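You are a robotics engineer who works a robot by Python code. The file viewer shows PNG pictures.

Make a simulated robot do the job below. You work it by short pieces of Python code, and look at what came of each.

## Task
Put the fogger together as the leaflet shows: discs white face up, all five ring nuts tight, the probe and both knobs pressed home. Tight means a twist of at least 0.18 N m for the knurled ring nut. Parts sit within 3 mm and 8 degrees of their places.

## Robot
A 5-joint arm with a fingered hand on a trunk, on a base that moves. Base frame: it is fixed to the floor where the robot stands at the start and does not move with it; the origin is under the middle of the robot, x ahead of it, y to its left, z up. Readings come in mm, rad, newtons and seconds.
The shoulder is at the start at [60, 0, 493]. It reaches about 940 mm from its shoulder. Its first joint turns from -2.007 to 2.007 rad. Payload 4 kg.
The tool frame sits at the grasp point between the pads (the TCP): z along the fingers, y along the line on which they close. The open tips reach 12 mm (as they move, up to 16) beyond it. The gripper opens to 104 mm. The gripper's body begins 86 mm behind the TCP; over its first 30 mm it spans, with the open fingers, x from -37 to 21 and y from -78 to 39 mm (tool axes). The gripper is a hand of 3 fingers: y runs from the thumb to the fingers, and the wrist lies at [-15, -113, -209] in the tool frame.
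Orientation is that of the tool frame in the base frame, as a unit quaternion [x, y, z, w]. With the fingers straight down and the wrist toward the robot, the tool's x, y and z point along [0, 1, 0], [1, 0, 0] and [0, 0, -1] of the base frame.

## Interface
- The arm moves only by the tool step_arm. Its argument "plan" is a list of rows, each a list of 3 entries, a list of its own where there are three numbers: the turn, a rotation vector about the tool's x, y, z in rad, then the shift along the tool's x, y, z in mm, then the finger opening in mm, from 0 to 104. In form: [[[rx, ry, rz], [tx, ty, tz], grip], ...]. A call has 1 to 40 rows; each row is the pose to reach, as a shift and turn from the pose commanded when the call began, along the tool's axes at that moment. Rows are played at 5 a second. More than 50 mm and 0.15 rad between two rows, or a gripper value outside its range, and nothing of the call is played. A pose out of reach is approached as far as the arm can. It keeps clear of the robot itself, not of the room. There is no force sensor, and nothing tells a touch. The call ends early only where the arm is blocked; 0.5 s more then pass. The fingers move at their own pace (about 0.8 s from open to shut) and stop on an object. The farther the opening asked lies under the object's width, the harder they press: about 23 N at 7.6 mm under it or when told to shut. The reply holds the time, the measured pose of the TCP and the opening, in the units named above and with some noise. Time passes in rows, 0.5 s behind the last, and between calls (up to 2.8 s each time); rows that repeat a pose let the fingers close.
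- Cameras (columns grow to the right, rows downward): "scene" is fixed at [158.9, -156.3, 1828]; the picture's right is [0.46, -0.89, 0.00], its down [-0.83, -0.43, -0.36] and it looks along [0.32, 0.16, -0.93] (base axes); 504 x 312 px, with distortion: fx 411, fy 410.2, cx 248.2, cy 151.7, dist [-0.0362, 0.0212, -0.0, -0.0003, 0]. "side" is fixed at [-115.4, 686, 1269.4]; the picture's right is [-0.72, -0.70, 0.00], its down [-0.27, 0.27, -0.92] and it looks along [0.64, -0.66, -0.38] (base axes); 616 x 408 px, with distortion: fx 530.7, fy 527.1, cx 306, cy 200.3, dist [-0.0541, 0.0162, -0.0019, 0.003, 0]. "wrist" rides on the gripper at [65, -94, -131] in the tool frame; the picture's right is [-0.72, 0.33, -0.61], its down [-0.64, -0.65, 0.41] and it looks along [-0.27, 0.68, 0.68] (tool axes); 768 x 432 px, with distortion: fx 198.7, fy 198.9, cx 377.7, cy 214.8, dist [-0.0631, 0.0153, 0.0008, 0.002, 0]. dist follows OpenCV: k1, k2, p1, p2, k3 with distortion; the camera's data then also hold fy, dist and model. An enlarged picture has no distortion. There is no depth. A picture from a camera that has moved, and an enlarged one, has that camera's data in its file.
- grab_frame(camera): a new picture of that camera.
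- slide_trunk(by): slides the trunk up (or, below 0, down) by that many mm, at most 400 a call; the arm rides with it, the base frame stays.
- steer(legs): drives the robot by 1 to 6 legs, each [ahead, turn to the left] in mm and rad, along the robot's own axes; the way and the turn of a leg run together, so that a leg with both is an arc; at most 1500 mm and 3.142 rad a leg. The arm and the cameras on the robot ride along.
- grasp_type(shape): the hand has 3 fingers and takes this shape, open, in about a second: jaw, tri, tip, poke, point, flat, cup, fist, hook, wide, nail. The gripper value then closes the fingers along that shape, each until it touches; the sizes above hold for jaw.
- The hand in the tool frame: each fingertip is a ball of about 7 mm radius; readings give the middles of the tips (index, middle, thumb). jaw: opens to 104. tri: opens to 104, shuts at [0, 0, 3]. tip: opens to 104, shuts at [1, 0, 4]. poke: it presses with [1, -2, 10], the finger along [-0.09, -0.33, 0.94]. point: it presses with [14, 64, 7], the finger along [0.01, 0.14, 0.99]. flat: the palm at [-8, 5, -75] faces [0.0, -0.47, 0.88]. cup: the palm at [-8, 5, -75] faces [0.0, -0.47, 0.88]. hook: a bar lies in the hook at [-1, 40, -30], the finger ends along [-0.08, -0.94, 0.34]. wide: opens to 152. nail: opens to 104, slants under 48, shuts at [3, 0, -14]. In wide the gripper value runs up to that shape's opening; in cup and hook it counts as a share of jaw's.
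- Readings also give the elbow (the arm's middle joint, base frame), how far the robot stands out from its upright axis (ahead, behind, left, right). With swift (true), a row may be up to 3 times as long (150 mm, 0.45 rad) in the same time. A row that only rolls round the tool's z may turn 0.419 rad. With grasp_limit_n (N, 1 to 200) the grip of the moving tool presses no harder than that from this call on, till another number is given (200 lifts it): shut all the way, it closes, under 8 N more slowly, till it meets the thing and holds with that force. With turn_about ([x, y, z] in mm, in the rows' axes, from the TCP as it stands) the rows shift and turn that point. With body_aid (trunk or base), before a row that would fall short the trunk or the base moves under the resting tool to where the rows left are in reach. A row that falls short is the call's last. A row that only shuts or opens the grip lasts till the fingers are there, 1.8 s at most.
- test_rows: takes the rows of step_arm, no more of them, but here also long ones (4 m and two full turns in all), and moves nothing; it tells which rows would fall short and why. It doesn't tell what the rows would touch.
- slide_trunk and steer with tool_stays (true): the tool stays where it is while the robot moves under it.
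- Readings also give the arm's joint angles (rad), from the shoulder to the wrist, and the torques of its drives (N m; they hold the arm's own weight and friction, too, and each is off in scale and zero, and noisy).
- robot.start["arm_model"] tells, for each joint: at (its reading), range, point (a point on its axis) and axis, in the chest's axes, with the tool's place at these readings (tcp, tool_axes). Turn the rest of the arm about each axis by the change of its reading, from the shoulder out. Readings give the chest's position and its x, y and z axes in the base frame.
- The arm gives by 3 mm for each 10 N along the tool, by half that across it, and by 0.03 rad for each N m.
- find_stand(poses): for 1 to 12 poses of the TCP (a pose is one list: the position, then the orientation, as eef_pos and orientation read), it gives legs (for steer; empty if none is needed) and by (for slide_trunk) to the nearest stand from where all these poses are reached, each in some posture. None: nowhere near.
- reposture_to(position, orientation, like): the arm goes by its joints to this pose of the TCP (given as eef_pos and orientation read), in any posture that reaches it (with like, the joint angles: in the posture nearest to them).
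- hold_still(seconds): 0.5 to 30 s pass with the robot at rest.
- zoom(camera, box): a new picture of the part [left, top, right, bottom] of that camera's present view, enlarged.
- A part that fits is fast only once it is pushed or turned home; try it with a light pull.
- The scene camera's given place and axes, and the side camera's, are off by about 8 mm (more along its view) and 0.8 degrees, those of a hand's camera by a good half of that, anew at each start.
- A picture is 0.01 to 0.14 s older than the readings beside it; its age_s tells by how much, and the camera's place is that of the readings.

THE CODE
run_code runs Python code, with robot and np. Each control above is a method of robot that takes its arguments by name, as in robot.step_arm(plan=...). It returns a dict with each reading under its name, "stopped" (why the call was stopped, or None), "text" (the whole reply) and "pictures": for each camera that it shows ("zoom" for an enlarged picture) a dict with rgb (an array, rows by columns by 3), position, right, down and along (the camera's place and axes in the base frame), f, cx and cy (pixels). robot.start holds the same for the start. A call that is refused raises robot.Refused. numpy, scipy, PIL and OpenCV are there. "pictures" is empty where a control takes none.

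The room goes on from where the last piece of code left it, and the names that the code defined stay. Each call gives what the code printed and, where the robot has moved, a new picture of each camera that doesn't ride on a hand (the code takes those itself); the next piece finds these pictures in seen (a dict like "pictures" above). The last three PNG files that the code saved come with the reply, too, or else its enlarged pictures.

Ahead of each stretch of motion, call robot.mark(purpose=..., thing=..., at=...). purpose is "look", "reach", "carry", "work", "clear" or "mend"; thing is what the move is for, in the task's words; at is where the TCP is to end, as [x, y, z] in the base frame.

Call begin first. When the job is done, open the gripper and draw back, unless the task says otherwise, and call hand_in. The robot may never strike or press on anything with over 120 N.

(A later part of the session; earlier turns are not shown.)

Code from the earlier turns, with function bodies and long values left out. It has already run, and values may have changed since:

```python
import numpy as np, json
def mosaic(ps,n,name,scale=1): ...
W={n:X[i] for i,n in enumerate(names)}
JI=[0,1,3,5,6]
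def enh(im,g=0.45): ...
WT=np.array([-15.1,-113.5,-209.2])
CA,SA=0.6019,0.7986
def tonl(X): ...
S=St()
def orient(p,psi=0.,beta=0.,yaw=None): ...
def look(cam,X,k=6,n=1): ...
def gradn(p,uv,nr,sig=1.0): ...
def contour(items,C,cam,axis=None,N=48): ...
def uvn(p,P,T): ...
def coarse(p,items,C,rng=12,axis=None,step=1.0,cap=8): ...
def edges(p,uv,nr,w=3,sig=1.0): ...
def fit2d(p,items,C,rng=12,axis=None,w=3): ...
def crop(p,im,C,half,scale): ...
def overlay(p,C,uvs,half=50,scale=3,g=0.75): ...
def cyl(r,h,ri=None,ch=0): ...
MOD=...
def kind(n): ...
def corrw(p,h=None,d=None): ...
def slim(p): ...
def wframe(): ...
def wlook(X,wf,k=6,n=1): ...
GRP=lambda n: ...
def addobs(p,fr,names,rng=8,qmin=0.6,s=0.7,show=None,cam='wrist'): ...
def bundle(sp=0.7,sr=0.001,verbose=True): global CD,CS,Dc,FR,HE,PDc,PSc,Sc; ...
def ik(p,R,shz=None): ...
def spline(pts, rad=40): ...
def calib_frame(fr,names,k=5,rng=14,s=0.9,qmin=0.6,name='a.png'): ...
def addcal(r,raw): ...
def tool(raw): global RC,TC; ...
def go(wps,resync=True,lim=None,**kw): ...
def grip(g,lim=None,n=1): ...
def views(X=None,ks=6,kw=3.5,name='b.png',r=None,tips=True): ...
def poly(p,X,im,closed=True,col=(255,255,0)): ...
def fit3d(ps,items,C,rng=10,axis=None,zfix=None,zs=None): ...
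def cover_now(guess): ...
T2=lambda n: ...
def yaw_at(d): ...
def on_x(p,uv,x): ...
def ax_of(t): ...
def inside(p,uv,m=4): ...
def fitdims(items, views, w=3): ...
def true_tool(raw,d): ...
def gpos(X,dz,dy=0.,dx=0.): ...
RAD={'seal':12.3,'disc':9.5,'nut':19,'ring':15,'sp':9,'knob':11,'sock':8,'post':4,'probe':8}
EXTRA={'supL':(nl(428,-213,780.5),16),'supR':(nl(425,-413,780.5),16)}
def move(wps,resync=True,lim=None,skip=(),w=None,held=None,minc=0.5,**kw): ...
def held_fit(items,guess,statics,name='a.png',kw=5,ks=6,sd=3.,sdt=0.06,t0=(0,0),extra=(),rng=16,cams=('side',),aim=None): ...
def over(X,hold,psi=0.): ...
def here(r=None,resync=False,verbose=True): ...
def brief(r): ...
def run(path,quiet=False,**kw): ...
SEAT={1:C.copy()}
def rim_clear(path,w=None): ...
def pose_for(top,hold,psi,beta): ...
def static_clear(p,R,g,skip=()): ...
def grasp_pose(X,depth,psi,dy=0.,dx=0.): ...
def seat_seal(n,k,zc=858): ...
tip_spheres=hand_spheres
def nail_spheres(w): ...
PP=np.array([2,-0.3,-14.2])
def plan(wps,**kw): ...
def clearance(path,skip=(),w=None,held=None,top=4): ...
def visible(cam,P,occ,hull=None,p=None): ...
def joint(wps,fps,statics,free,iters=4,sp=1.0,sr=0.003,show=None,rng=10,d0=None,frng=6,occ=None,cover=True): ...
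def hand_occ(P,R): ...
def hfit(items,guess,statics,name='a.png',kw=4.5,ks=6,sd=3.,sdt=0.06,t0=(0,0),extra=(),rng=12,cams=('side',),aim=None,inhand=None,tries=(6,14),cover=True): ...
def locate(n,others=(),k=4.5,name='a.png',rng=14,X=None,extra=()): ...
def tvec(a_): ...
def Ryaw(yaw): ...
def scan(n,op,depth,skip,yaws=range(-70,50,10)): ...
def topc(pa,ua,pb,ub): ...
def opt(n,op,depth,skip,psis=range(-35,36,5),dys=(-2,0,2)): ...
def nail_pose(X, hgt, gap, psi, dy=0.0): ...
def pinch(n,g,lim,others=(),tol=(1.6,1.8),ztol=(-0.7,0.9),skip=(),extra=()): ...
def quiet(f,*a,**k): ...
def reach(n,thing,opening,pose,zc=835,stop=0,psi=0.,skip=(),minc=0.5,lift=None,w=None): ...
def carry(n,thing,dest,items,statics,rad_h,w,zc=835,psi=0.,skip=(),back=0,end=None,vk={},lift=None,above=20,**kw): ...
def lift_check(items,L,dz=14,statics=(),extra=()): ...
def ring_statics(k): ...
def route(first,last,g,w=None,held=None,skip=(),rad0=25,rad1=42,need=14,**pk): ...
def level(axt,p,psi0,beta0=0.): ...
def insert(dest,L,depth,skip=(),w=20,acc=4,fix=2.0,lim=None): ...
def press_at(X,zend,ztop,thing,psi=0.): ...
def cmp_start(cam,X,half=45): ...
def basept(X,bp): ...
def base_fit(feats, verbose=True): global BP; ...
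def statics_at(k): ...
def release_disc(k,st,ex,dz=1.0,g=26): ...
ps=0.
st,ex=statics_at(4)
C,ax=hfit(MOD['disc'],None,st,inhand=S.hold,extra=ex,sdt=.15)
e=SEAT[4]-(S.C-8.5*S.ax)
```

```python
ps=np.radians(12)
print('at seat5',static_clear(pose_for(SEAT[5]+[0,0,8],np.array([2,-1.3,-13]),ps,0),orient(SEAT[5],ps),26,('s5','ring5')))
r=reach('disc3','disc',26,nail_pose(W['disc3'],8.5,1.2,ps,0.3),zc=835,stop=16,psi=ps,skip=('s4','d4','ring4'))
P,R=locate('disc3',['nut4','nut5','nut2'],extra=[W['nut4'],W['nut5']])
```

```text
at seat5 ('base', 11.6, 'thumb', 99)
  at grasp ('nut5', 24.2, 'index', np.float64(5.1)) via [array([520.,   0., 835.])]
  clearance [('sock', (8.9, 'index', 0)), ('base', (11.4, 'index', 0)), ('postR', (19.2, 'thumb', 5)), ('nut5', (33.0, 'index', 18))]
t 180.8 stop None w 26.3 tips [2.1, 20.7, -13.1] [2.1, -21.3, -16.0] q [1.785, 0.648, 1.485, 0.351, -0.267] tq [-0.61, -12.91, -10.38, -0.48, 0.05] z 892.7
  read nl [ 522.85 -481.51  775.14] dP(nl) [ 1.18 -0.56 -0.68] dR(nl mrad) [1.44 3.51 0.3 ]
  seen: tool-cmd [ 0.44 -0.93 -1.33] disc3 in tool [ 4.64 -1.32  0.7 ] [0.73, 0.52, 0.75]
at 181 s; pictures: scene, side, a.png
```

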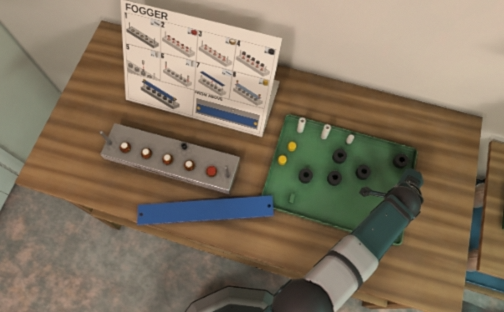

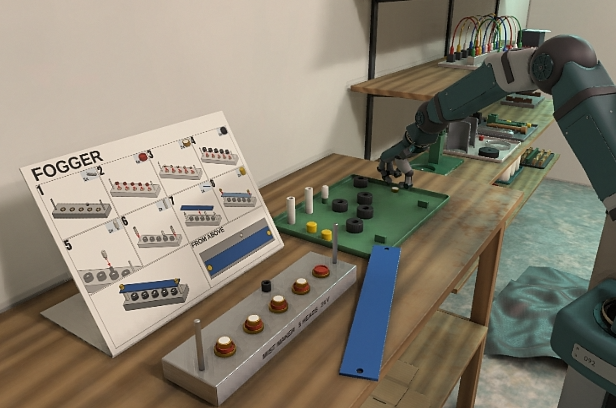

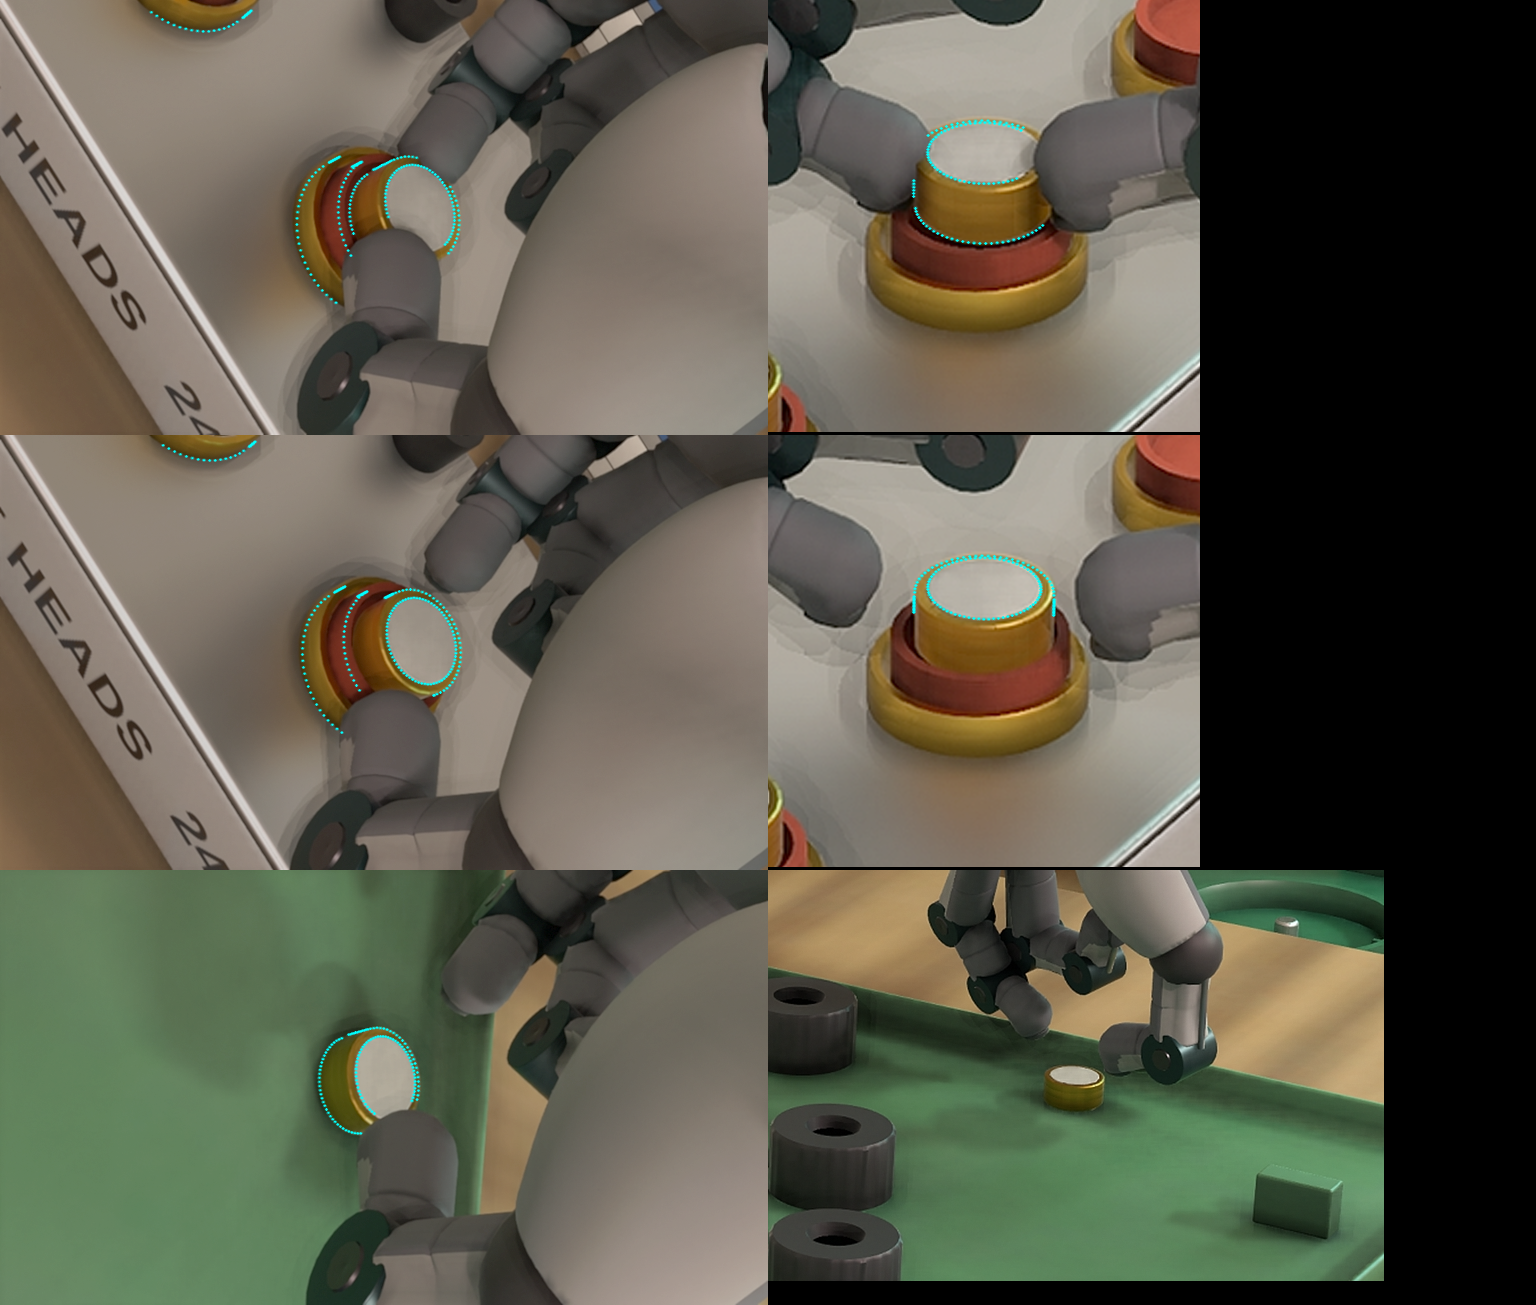

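```python
r=pinch('disc3',0,5,['nut4','nut5','nut2'],extra=[W['nut4']])
st=[(MOD[kind(m)],W[m]) for m in ['nut4','nut5','nut2']]
hfit(MOD['disc'],W['disc3'],st,sd=2,extra=[W['nut4']])
```

```text
seen: tool-cmd [ 0.34 -0.75 -1.1 ] disc3 in tool [ 4.55 -1.17  0.94] [0.69, 0.51]
  clearance [('nut5', (24.2, 'index', 2)), ('supR2', (47.9, 'thumb', 2)), ('supR1', (54.0, 'thumb', 2)), ('supR0', (60.3, 'thumb', 2))]
t 181.8 stop None w 26.3 tips [2.1, 20.7, -13.1] [2.1, -21.3, -16.0] q [1.784, 0.665, 1.499, 0.319, -0.267] tq [-0.15, -12.63, -9.91, -0.53, 0.02] z 892.7
  read nl [ 523.25 -481.14  759.98] dP(nl) [ 1.58 -0.19  0.16] dR(nl mrad) [0.53 2.1  2.18]
  seen: tool-cmd [0.35 0.18 0.41] disc3 in tool [  1.32  -0.9  -13.2 ] [0.72, 0.5]
t 183.1 stop None w 13.5 tips [3.4, 13.1, -12.9] [2.8, -16.3, -14.7] q [1.784, 0.665, 1.499, 0.318, -0.267] tq [-0.34, -12.87, -10.05, -0.42, 0.03] z 892.7
  read nl [ 523.23 -481.25  759.84] dP(nl) [ 1.2  -0.48 -0.4 ] dR(nl mrad) [0.42 1.99 2.1 ]
  part nl [ 522.14 -475.5   773.79] tilt [0.06 1.25] in tool [  2.54  -2.12 -14.71] tool-cmd [ 0.43 -0.03 -0.55] {(0, 3): 0.85, (1, 0): 0.52, (2, 3): 0.98}
at 183 s; pictures: scene, side, a.png
```

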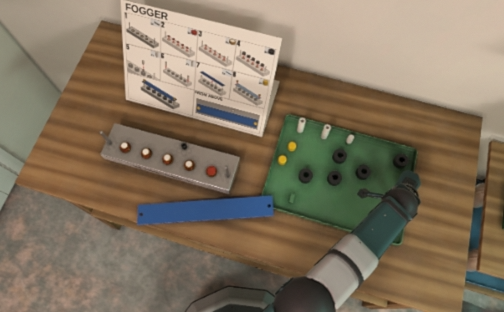

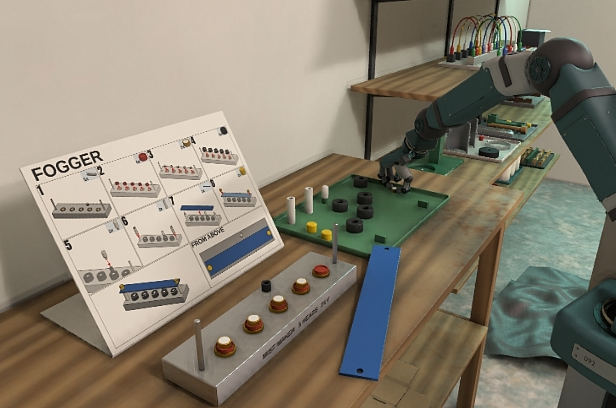

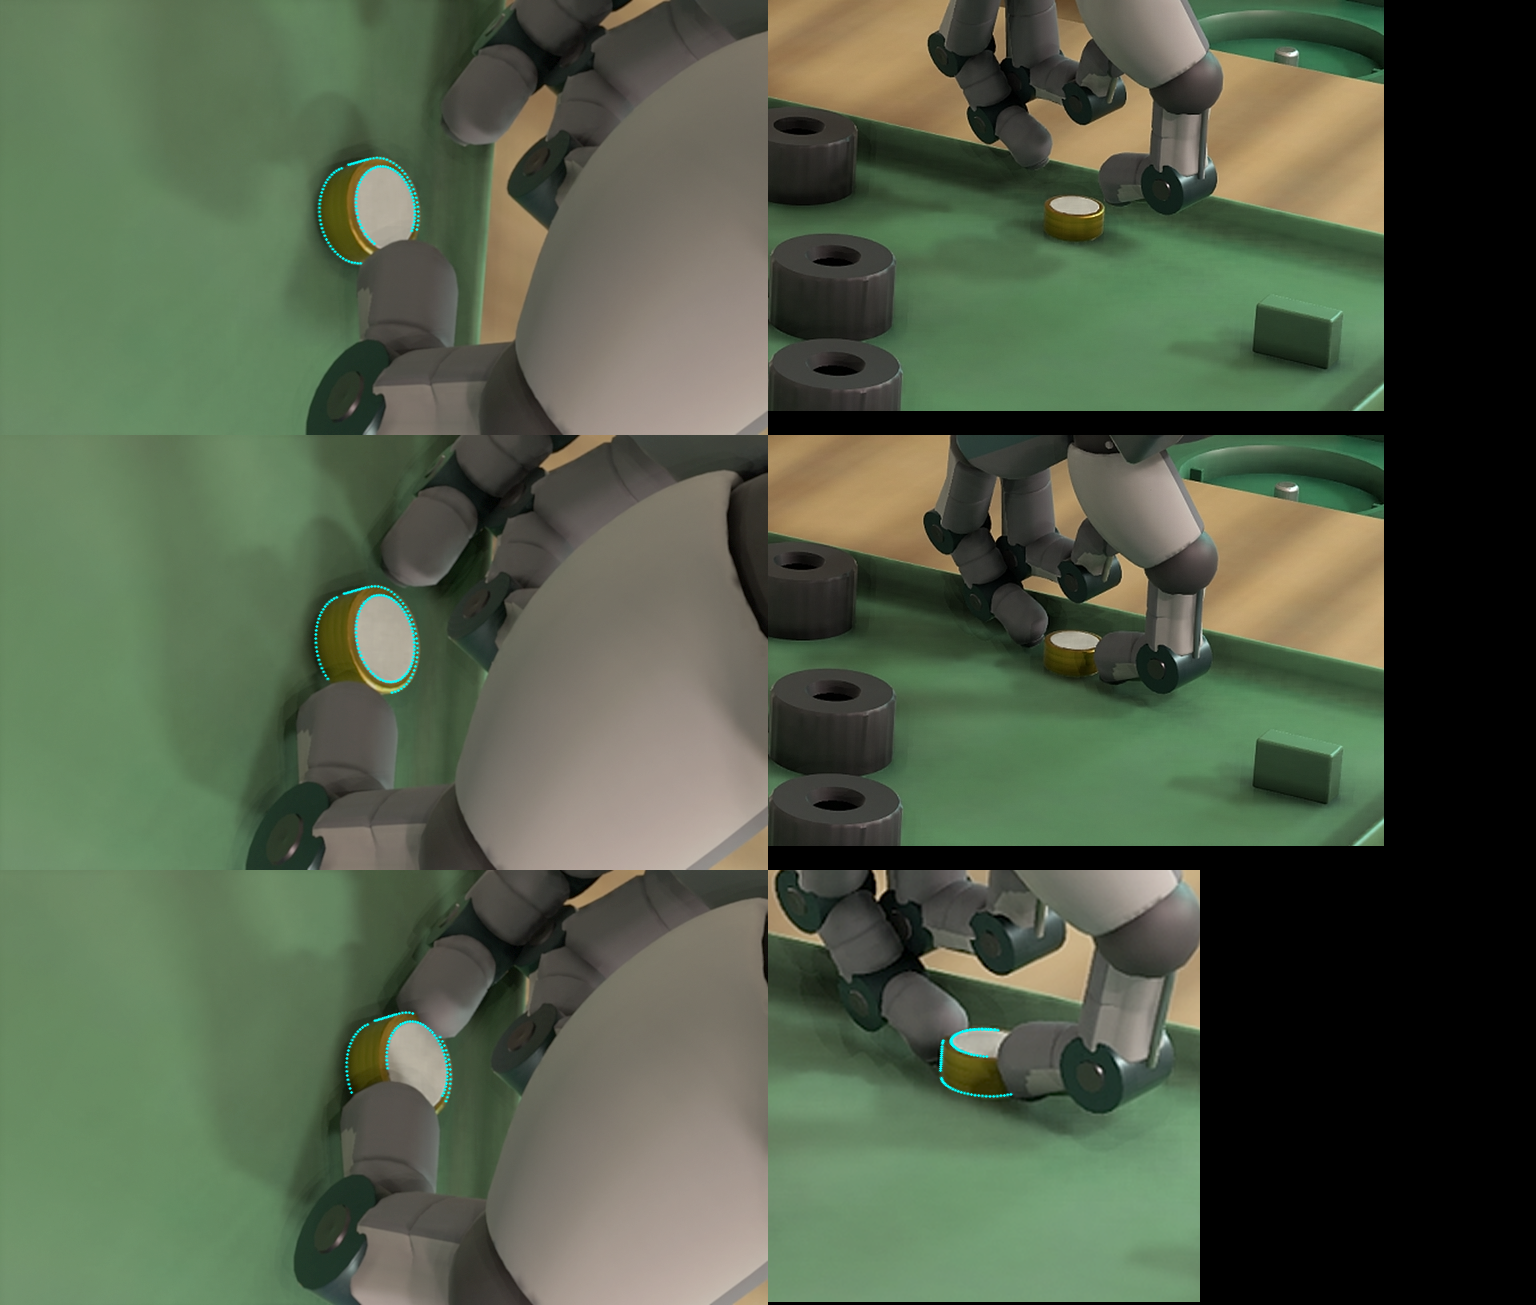

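```python
robot.mark(purpose='carry',thing='disc',at=(SEAT[5]+[0,0,-6]).tolist())
lift_check(MOD['disc'],8.5,statics=st,extra=[W['nut4']])
st,ex=statics_at(5)
C,ax=carry('disc3','disc',SEAT[5]+[0,0,8.5+7],MOD['disc'],st,(9.5,8.5),15,zc=835,psi=ps,skip=('s5','ring5'),extra=ex,end=8)
print(tonl(SEAT[5]))
```

```text
t 184.1 stop None w 13.2 tips [3.4, 13.1, -12.9] [2.8, -16.3, -14.7] q [1.785, 0.644, 1.491, 0.347, -0.267] tq [-0.35, -12.32, -10.37, -0.4, 0.05] z 892.7
  part nl [ 521.91 -476.53  787.41] tilt [-0.05  1.7 ] in tool [  2.08  -1.62 -13.95] tool-cmd [-0.28 -0.33  0.01] {(0, 3): 0.79, (1, 0): 0.57, (2, 3): 0.97}
  clearance [('postR', (15.3, 'held', 15)), ('base', (16.8, 'held', 19)), ('nut5', (33.4, 'index', 0)), ('ring4', (37.2, 'index', 19))]
t 188.4 stop None w 12.4 tips [3.4, 13.1, -12.9] [2.3, -15.4, -15.2] q [0.934, 0.178, 2.098, 0.204, -0.264] tq [-0.34, -7.89, -9.86, -0.52, 0.07] z 892.7
  read nl [434.57  18.64 809.81] dP(nl) [-0.44  0.31  0.13] dR(nl mrad) [-2.54  1.67 -1.84]
  part nl [430.25  22.66 822.94] tilt [-3.11  0.69] in tool [  1.89  -1.47 -13.04] tool-cmd [-1.61  1.54  0.7 ] {(0, 0): 0.35, (0, 1): 0.44, (0, 4): 0.89, (1, 2): 0.25, (1, 3): 0.73, (2, 4): 0.88}
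[431.52  21.3  807.61]
at 188 s; pictures: scene, side, a.png
```

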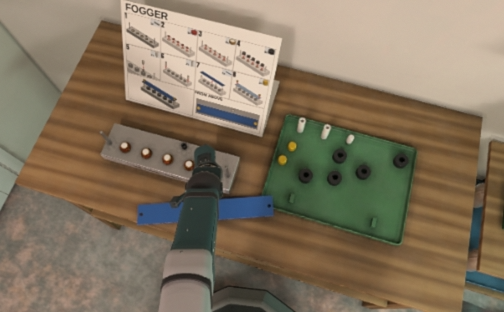

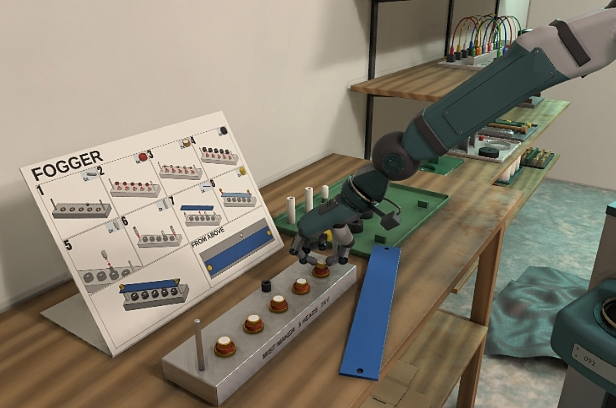

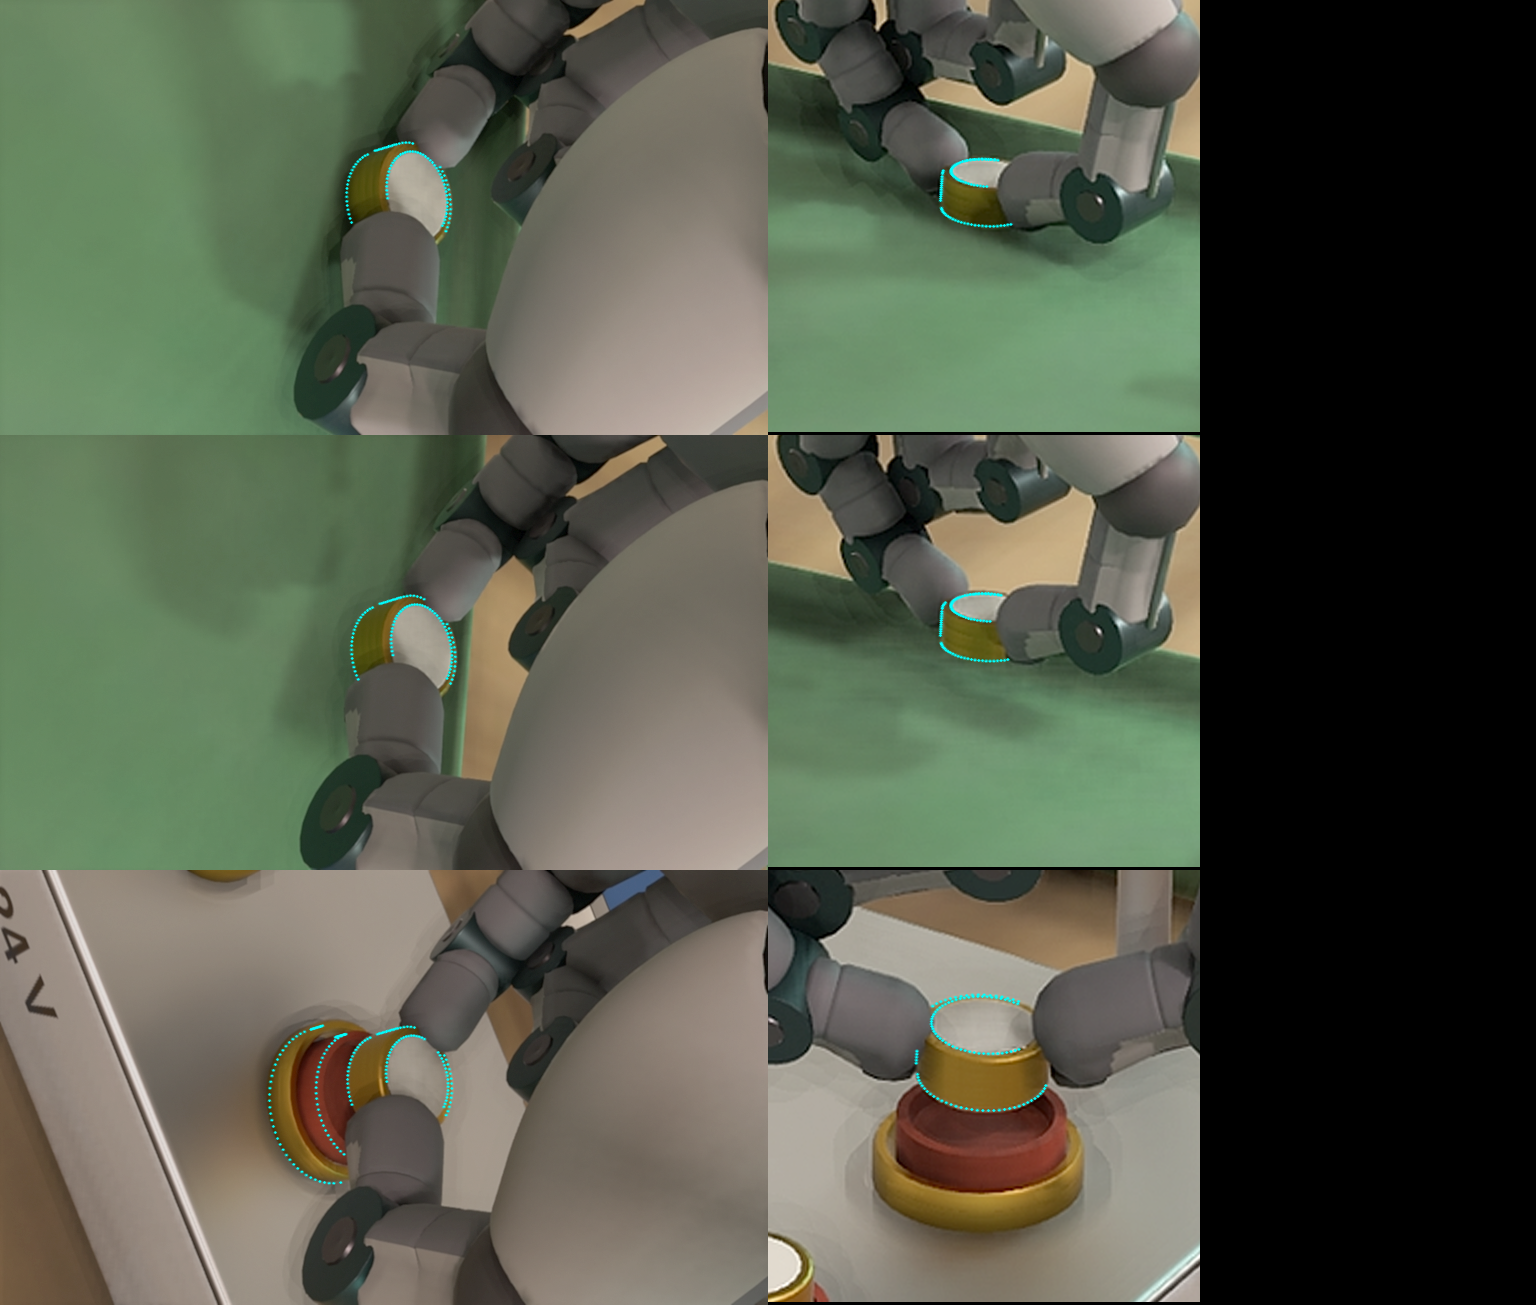

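```python
r=insert(SEAT[5],8.5,0.4,skip=('s5','ring5'),w=14)
C,ax=hfit(MOD['disc'],None,st,inhand=S.hold,extra=ex,sdt=.15);print(tonl(C-8.5*ax-SEAT[5]))
```

```text
levelled psi,beta [9.86 2.39]
  clearance [('base', (11.0, 'index', 5)), ('postR', (25.4, 'thumb', 5)), ('ring4', (34.6, 'index', 5)), ('s4', (36.1, 'index', 5))]
t 189.9 stop None w 12.4 tips [3.4, 13.1, -12.9] [2.3, -15.4, -15.2] q [0.941, 0.204, 2.068, 0.251, -0.225] tq [0.14, -7.79, -9.01, -0.49, 0.0] z 892.7
  read nl [434.97  17.79 803.21] dP(nl) [ 1.09 -0.78  0.24] dR(nl mrad) [-4.29 -2.33  2.13]
  part nl [431.66  21.42 816.59] tilt [-0.21 -1.81] in tool [  2.22  -2.1  -13.82] tool-cmd [0.93 0.02 0.12] {(0, 0): 0.43, (0, 1): 0.14, (0, 4): 0.97, (1, 2): 0.45, (1, 3): 0.93, (2, 4): 0.96}
[0.17 0.39 0.48]
at 190 s; pictures: scene, side, a.png
```

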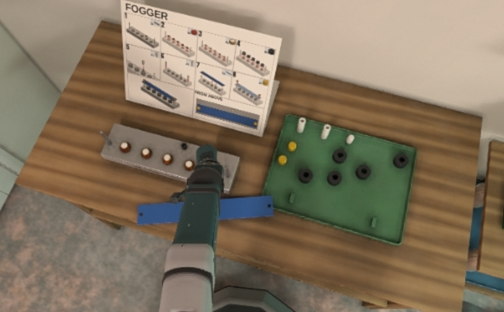

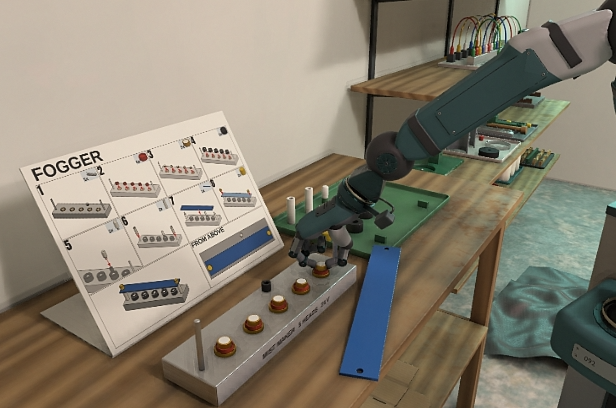

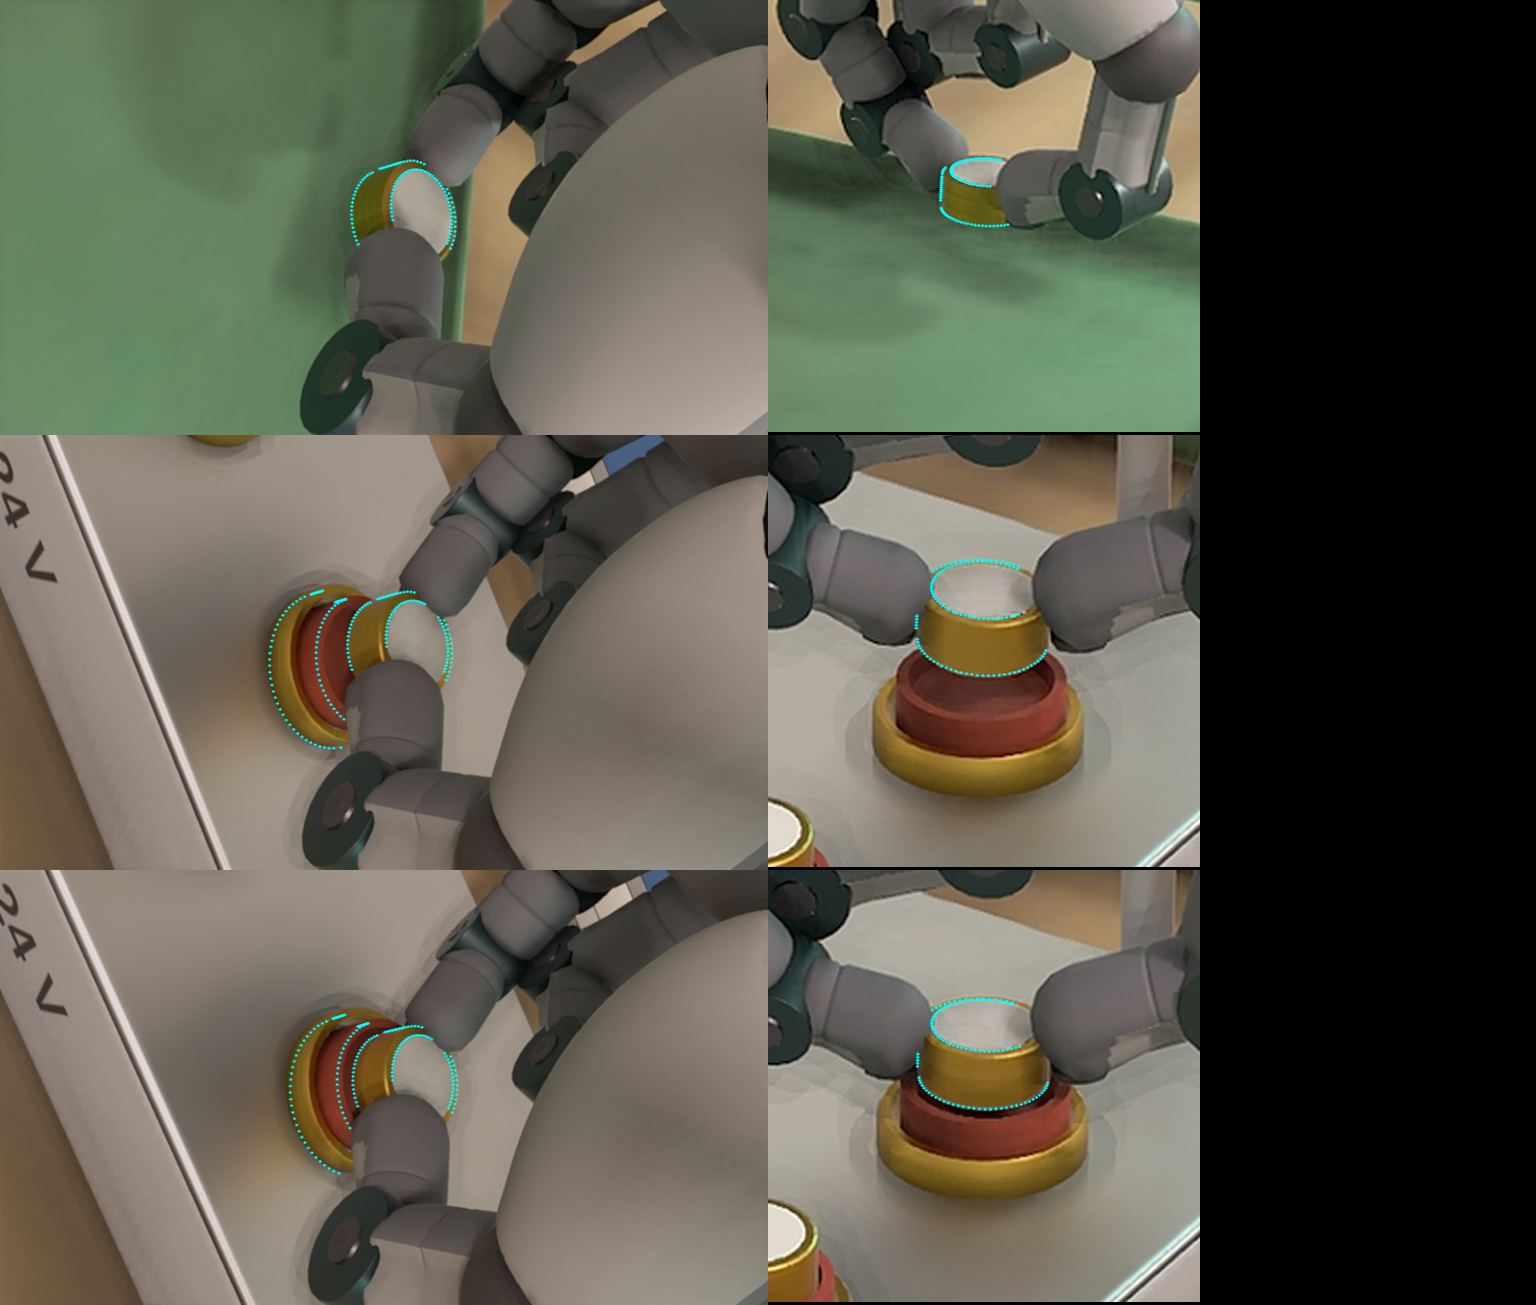

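```python
release_disc(5,st,ex,0)
```

```text
t 191.1 stop None w 26.7 tips [2.1, 20.6, -13.3] [2.5, -20.9, -15.3] q [0.941, 0.204, 2.068, 0.251, -0.225] tq [-0.42, -8.04, -9.41, -0.44, 0.02] z 892.7
  read nl [434.78  17.67 803.  ] dP(nl) [ 0.9  -0.9   0.04] dR(nl mrad) [-4.47 -2.14  2.19]
  part nl [431.63  21.61 814.74] tilt [-1.3  -0.01] in tool [  2.69  -1.81 -12.22] tool-cmd [ 0.82 -0.14 -0.07] {(0, 0): 0.35, (0, 1): 0.11, (0, 4): 0.99, (1, 2): 0.45, (1, 3): 0.93, (2, 4): 0.88}
[0.11 0.31 7.13]
at 191 s; pictures: scene, side, a.png
```

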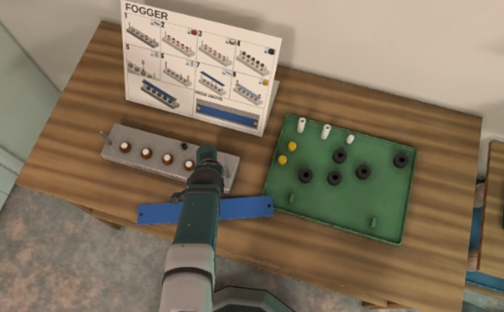

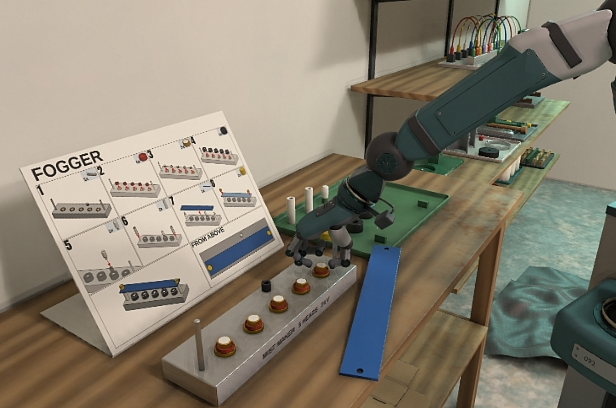

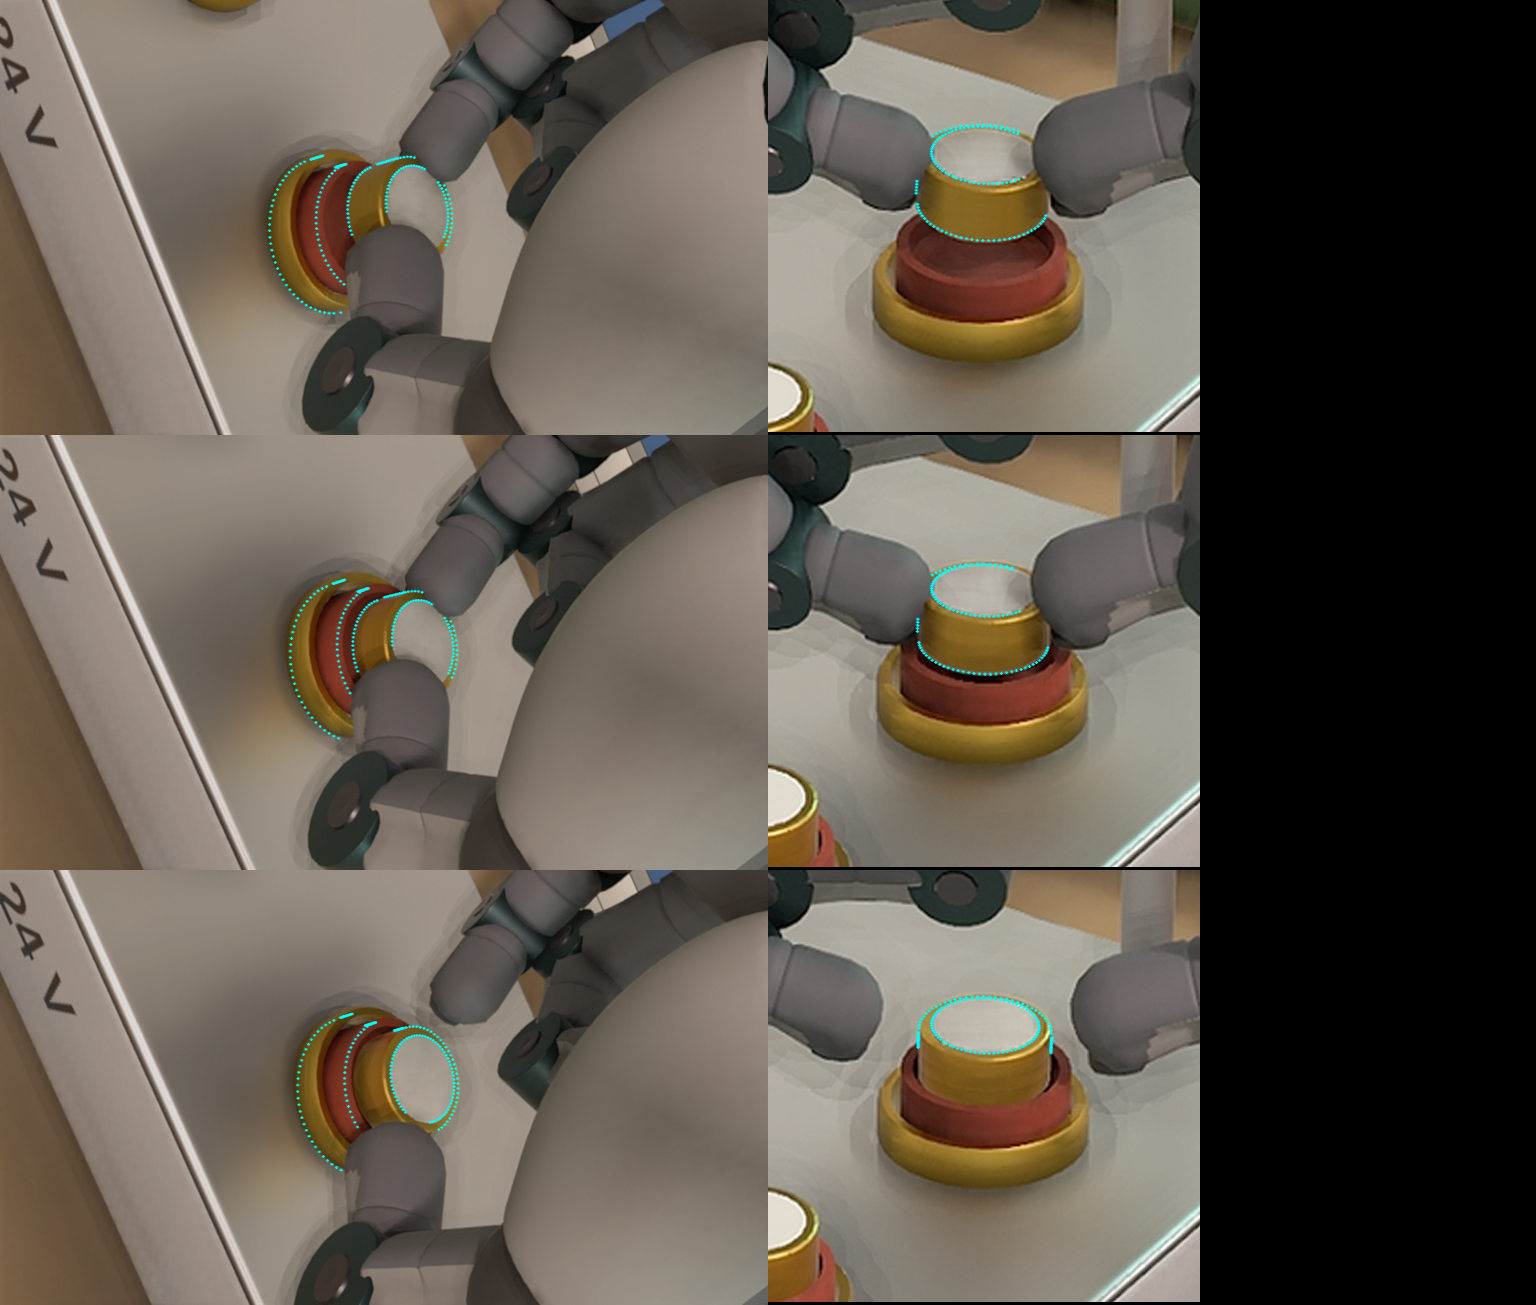

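```python
a=robot.zoom(camera='side',box=[20,105,290,285])['pictures']['zoom']['rgb']
b=robot.zoom(camera='side',box=[175,112,265,172])['pictures']['zoom']['rgb']
c=robot.zoom(camera='scene',box=[115,0,290,108])['pictures']['zoom']['rgb']
d=look('side',(W['nut2']+W['nut3']+W['nut1'])/3,6,3)['rgb']
mosaic([a,b,c,enh(d,0.55)],2,'b.png',1.3)
print(robot.start['arm_model'])
print(CA,SA,WT,JI)
```

```text
{'at': [1.17408, -0.30997, 0.0, 0.85434, 0.0, 1.45264, 0.04259], 'range': [[-1.95477, 1.95477], [-0.31416, 2.70526], [0.0, 0.0], [0.03491, 2.56563], [0.0, 0.0], [-2.00713, 2.00713], [-3.00197, 3.00197]], 'point': [[60.0, 0.0, -99.9], [60.0, 0.0, 0.1], [48.0, 28.6, 97.0], [33.8, 62.6, 334.7], [44.1, 37.9, 451.1], [92.4, -77.3, 657.4], [117.0, -136.1, 628.5]], 'axis': [[0.0, 0.0001, -1.0], [0.9223, 0.3865, 0.0], [0.0, 0.0, 0.0], [0.9223, 0.3865, 0.0], [0.0, 0.0, 0.0], [0.9223, 0.3865, 0.0], [0.3519, -0.8398, -0.4134]], 'slides': [False, False, False, False, False, False, False], 'tcp': [185.0, -255.4, 528.6], 'tool_axes': [[0.9283, 0.3699, 0.0387], [0.308, -0.8228, 0.4777], [0.2086, -0.4315, -0.8776]]}
0.6019 0.7986 [ -15.1 -113.5 -209.2] [0, 1, 3, 5, 6]
at 191 s; pictures: b.png
```

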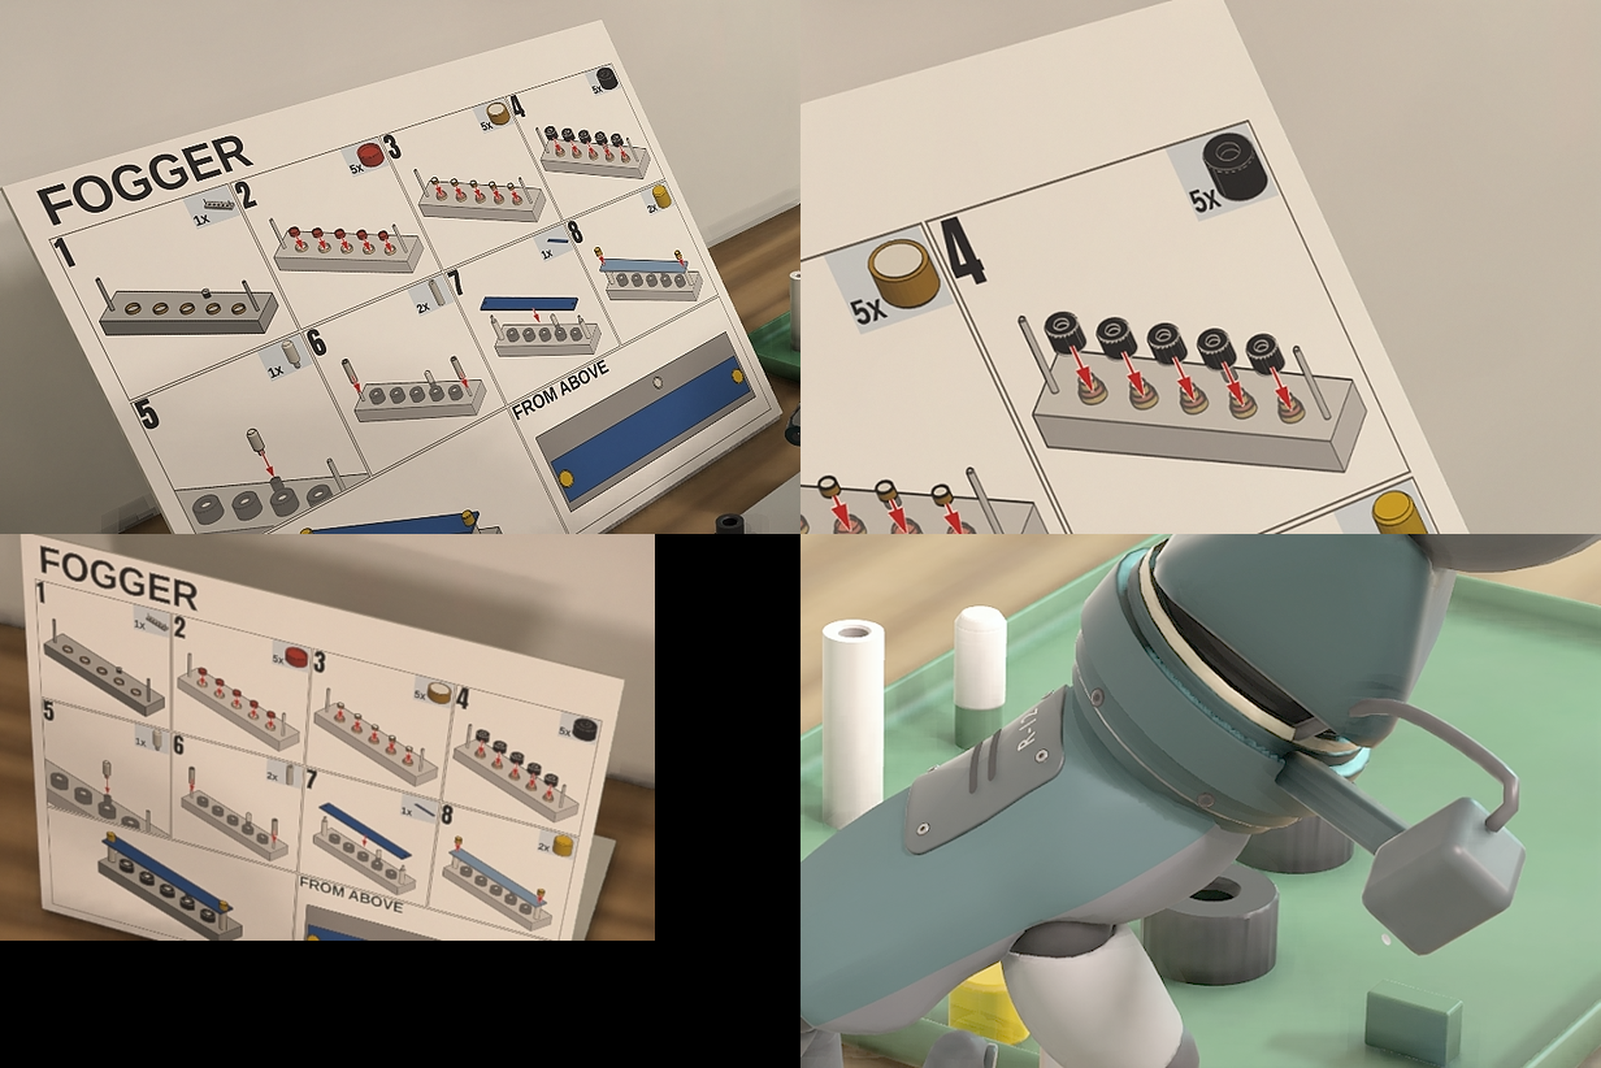

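```python
PP_nail=PP.copy();PP_tip=np.array([0.3,0,4.5])
hand_spheres=tip_spheres;PP=PP_tip
RAD['n']=19
def nutW(k,top=818.5): return np.r_[W['ring%d'%k][:2],top]
def scan(k,have,op=48,depth=7):
    keep=dict(W)
    for j in have: W['n%d'%j]=nutW(j)
    out=[]
    for ps in range(-50,51,5):
        p,R=grasp_pose(nutW(k),depth,np.radians(ps));c=static_clear(p,R,op,['ring%d'%k,'s%d'%k,'d%d'%k,'base'])
        cb=static_clear(p,R,op,[n for n in W]+list(EXTRA)+['leaflet'])
        out.append('%d:%.0f(%s %s)'%(ps,c[1],c[0],c[2][0]))
    W.clear();W.update(keep);print('ring',k,'with',have,' '.join(out),'base',cb[1])
for k in range(1,6):
    scan(k,[]);scan(k,[j for j in range(1,6) if j!=k])
for n in ['nut1','nut2','nut3','nut4','nut5']: opt(n,48,7,[],psis=range(-40,41,10),dys=(0,))
```

```text
ring 1 with [] -50:2(d2 m) -45:14(d2 m) -40:19(d2 m) -35:24(d2 m) -30:29(d2 m) -25:33(d2 m) -20:36(postL i) -15:33(postL i) -10:31(postL i) -5:24(postL i) 0:16(postL i) 5:9(postL i) 10:1(postL i) 15:-6(postL i) 20:-10(postL i) 25:-11(postL i) 30:-10(postL i) 35:-6(postL i) 40:-4(postL i) 45:-1(postL i) 50:3(postL i) base 6.5
ring 1 with [2, 3, 4, 5] -50:-5(n2 m) -45:3(n2 m) -40:9(n2 m) -35:14(n2 m) -30:18(n2 m) -25:22(n2 m) -20:26(n2 m) -15:28(n2 t) -10:25(n2 t) -5:23(n2 t) 0:16(postL i) 5:9(postL i) 10:1(postL i) 15:-6(postL i) 20:-10(postL i) 25:-11(postL i) 30:-10(postL i) 35:-6(postL i) 40:-4(postL i) 45:-1(postL i) 50:-2(n2 t) base 6.5
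ring 2 with [] -50:-1(d3 m) -45:12(d3 m) -40:18(d3 m) -35:23(d3 m) -30:28(d3 m) -25:32(d3 m) -20:35(d3 m) -15:38(ring3 t) -10:35(ring3 t) -5:32(ring3 t) 0:29(ring3 t) 5:27(ring3 t) 10:23(d1 i) 15:19(d1 i) 20:15(d1 i) 25:11(d1 i) 30:9(d1 i) 35:7(d1 i) 40:6(d1 i) 45:7(d1 i) 50:8(s1 i) base 6.5
ring 2 with [1, 3, 4, 5] -50:-9(n3 m) -45:2(n3 m) -40:8(n3 m) -35:14(n3 m) -30:18(n3 m) -25:22(n3 m) -20:25(n3 m) -15:28(n3 m) -10:29(n3 t) -5:26(n3 t) 0:22(n1 i) 5:18(n1 i) 10:13(n1 i) 15:9(n1 i) 20:5(n1 i) 25:2(n1 i) 30:-1(n1 i) 35:-3(n1 i) 40:-4(n1 i) 45:-3(n1 i) 50:-1(n1 i) base 6.5
ring 3 with [] -50:-2(d4 m) -45:4(sock i) -40:6(sock i) -35:9(sock i) -30:12(sock i) -25:16(sock i) -20:20(sock i) -15:24(sock i) -10:28(sock i) -5:32(sock m) 0:32(ring4 t) 5:29(ring4 t) 10:26(ring4 t) 15:22(d2 i) 20:18(d2 i) 25:14(d2 i) 30:11(d2 i) 35:8(d2 i) 40:6(d2 i) 45:6(d2 i) 50:6(s2 i) base 6.5
ring 3 with [1, 2, 4, 5] -50:-9(n4 m) -45:0(n4 m) -40:6(sock i) -35:9(sock i) -30:12(sock i) -25:16(sock i) -20:20(sock i) -15:24(sock i) -10:28(sock i) -5:30(n4 t) 0:26(n2 i) 5:21(n2 i) 10:17(n2 i) 15:12(n2 i) 20:8(n2 i) 25:4(n2 i) 30:0(n2 i) 35:-2(n2 i) 40:-4(n2 i) 45:-4(n2 i) 50:-2(n2 i) base 6.5
ring 4 with [] -50:-5(d5 m) -45:7(d5 m) -40:15(d5 m) -35:21(d5 m) -30:25(sock i) -25:22(sock i) -20:19(sock i) -15:16(sock i) -10:14(sock i) -5:11(sock i) 0:9(sock i) 5:8(sock i) 10:8(sock i) 15:9(sock i) 20:10(sock i) 25:13(sock i) 30:13(d3 i) 35:10(d3 i) 40:7(d3 i) 45:6(d3 i) 50:4(s3 i) base 6.5
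ring 4 with [1, 2, 3, 5] -50:-9(n5 m) -45:-2(n5 m) -40:5(n5 m) -35:11(n5 m) -30:16(n5 m) -25:20(n5 m) -20:19(sock i) -15:16(sock i) -10:14(sock i) -5:11(sock i) 0:9(sock i) 5:8(sock i) 10:8(sock i) 15:9(sock i) 20:10(sock i) 25:7(n3 i) 30:3(n3 i) 35:-0(n3 i) 40:-3(n3 i) 45:-4(n3 i) 50:-5(n3 i) base 6.5
ring 5 with [] -50:-10(postR m) -45:-7(postR m) -40:-6(postR p) -35:-2(postR m) -30:-3(postR p) -25:2(postR p) -20:8(postR p) -15:13(postR p) -10:18(postR m) -5:21(postR m) 0:24(postR m) 5:27(postR m) 10:30(postR m) 15:27(postR t) 20:24(postR t) 25:21(postR t) 30:18(s4 i) 35:14(d4 i) 40:10(d4 i) 45:6(d4 i) 50:3(d4 i) base 6.5
ring 5 with [1, 2, 3, 4] -50:-10(postR m) -45:-7(postR m) -40:-6(postR p) -35:-2(postR m) -30:-3(postR p) -25:2(postR p) -20:8(postR p) -15:13(postR p) -10:18(postR m) -5:21(postR m) 0:24(postR m) 5:27(postR m) 10:25(n4 i) 15:20(n4 i) 20:16(n4 i) 25:11(n4 i) 30:7(n4 i) 35:3(n4 i) 40:-1(n4 i) 45:-4(n4 i) 50:-6(n4 i) base 6.5
nut1 -40:13.7/0(nut2 m) -30:16.3/0(nut2 m) -20:17.7/0(supL2 t) -10:18.2/0(supL2 t) 0:18.9/0(supL2 t) 10:19.9/0(supL2 t) 20:21.0/0(supL2 t) 30:22.7/0(supL2 t) 40:17.6/0(knob2 i)
nut2 -40:17.8/0(nut4 i) -30:17.2/0(nut4 i) -20:18.4/0(nut3 i) -10:10.7/0(nut3 i) 0:5.3/0(nut3 i) 10:3.4/0(nut3 i) 20:4.4/0(nut3 i) 30:8.4/0(nut3 i) 40:15.1/0(nut3 i)
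nut3 -40:9.6/0(nut4 m) -30:12.7/0(nut2 t) -20:6.1/0(probe i) -10:-0.3/0(probe i) 0:-3.1/0(probe i) 10:2.2/0(probe i) 20:3.5/0(nut2 t) 30:3.5/0(nut2 t) 40:0.4/0(nut2 t)
nut4 -40:15.9/0(nut2 t) -30:19.4/0(nut2 t) -20:22.4/0(nut2 t) -10:25.3/0(nut2 t) 0:28.7/0(nut2 t) 10:32.6/0(nut2 t) 20:36.8/0(nut2 t) 30:27.0/0(nut3 i) 40:13.5/0(nut3 i)
nut5 -40:2.9/0(rim t) -30:5.2/0(rim t) -20:8.4/0(rim t) -10:12.8/0(rim t) 0:13.2/0(rim t) 10:10.9/0(rim t) 20:9.8/0(rim t) 30:9.8/0(rim t) 40:11.1/0(rim t)
at 191 s; pictures: none, as the robot has not moved
```

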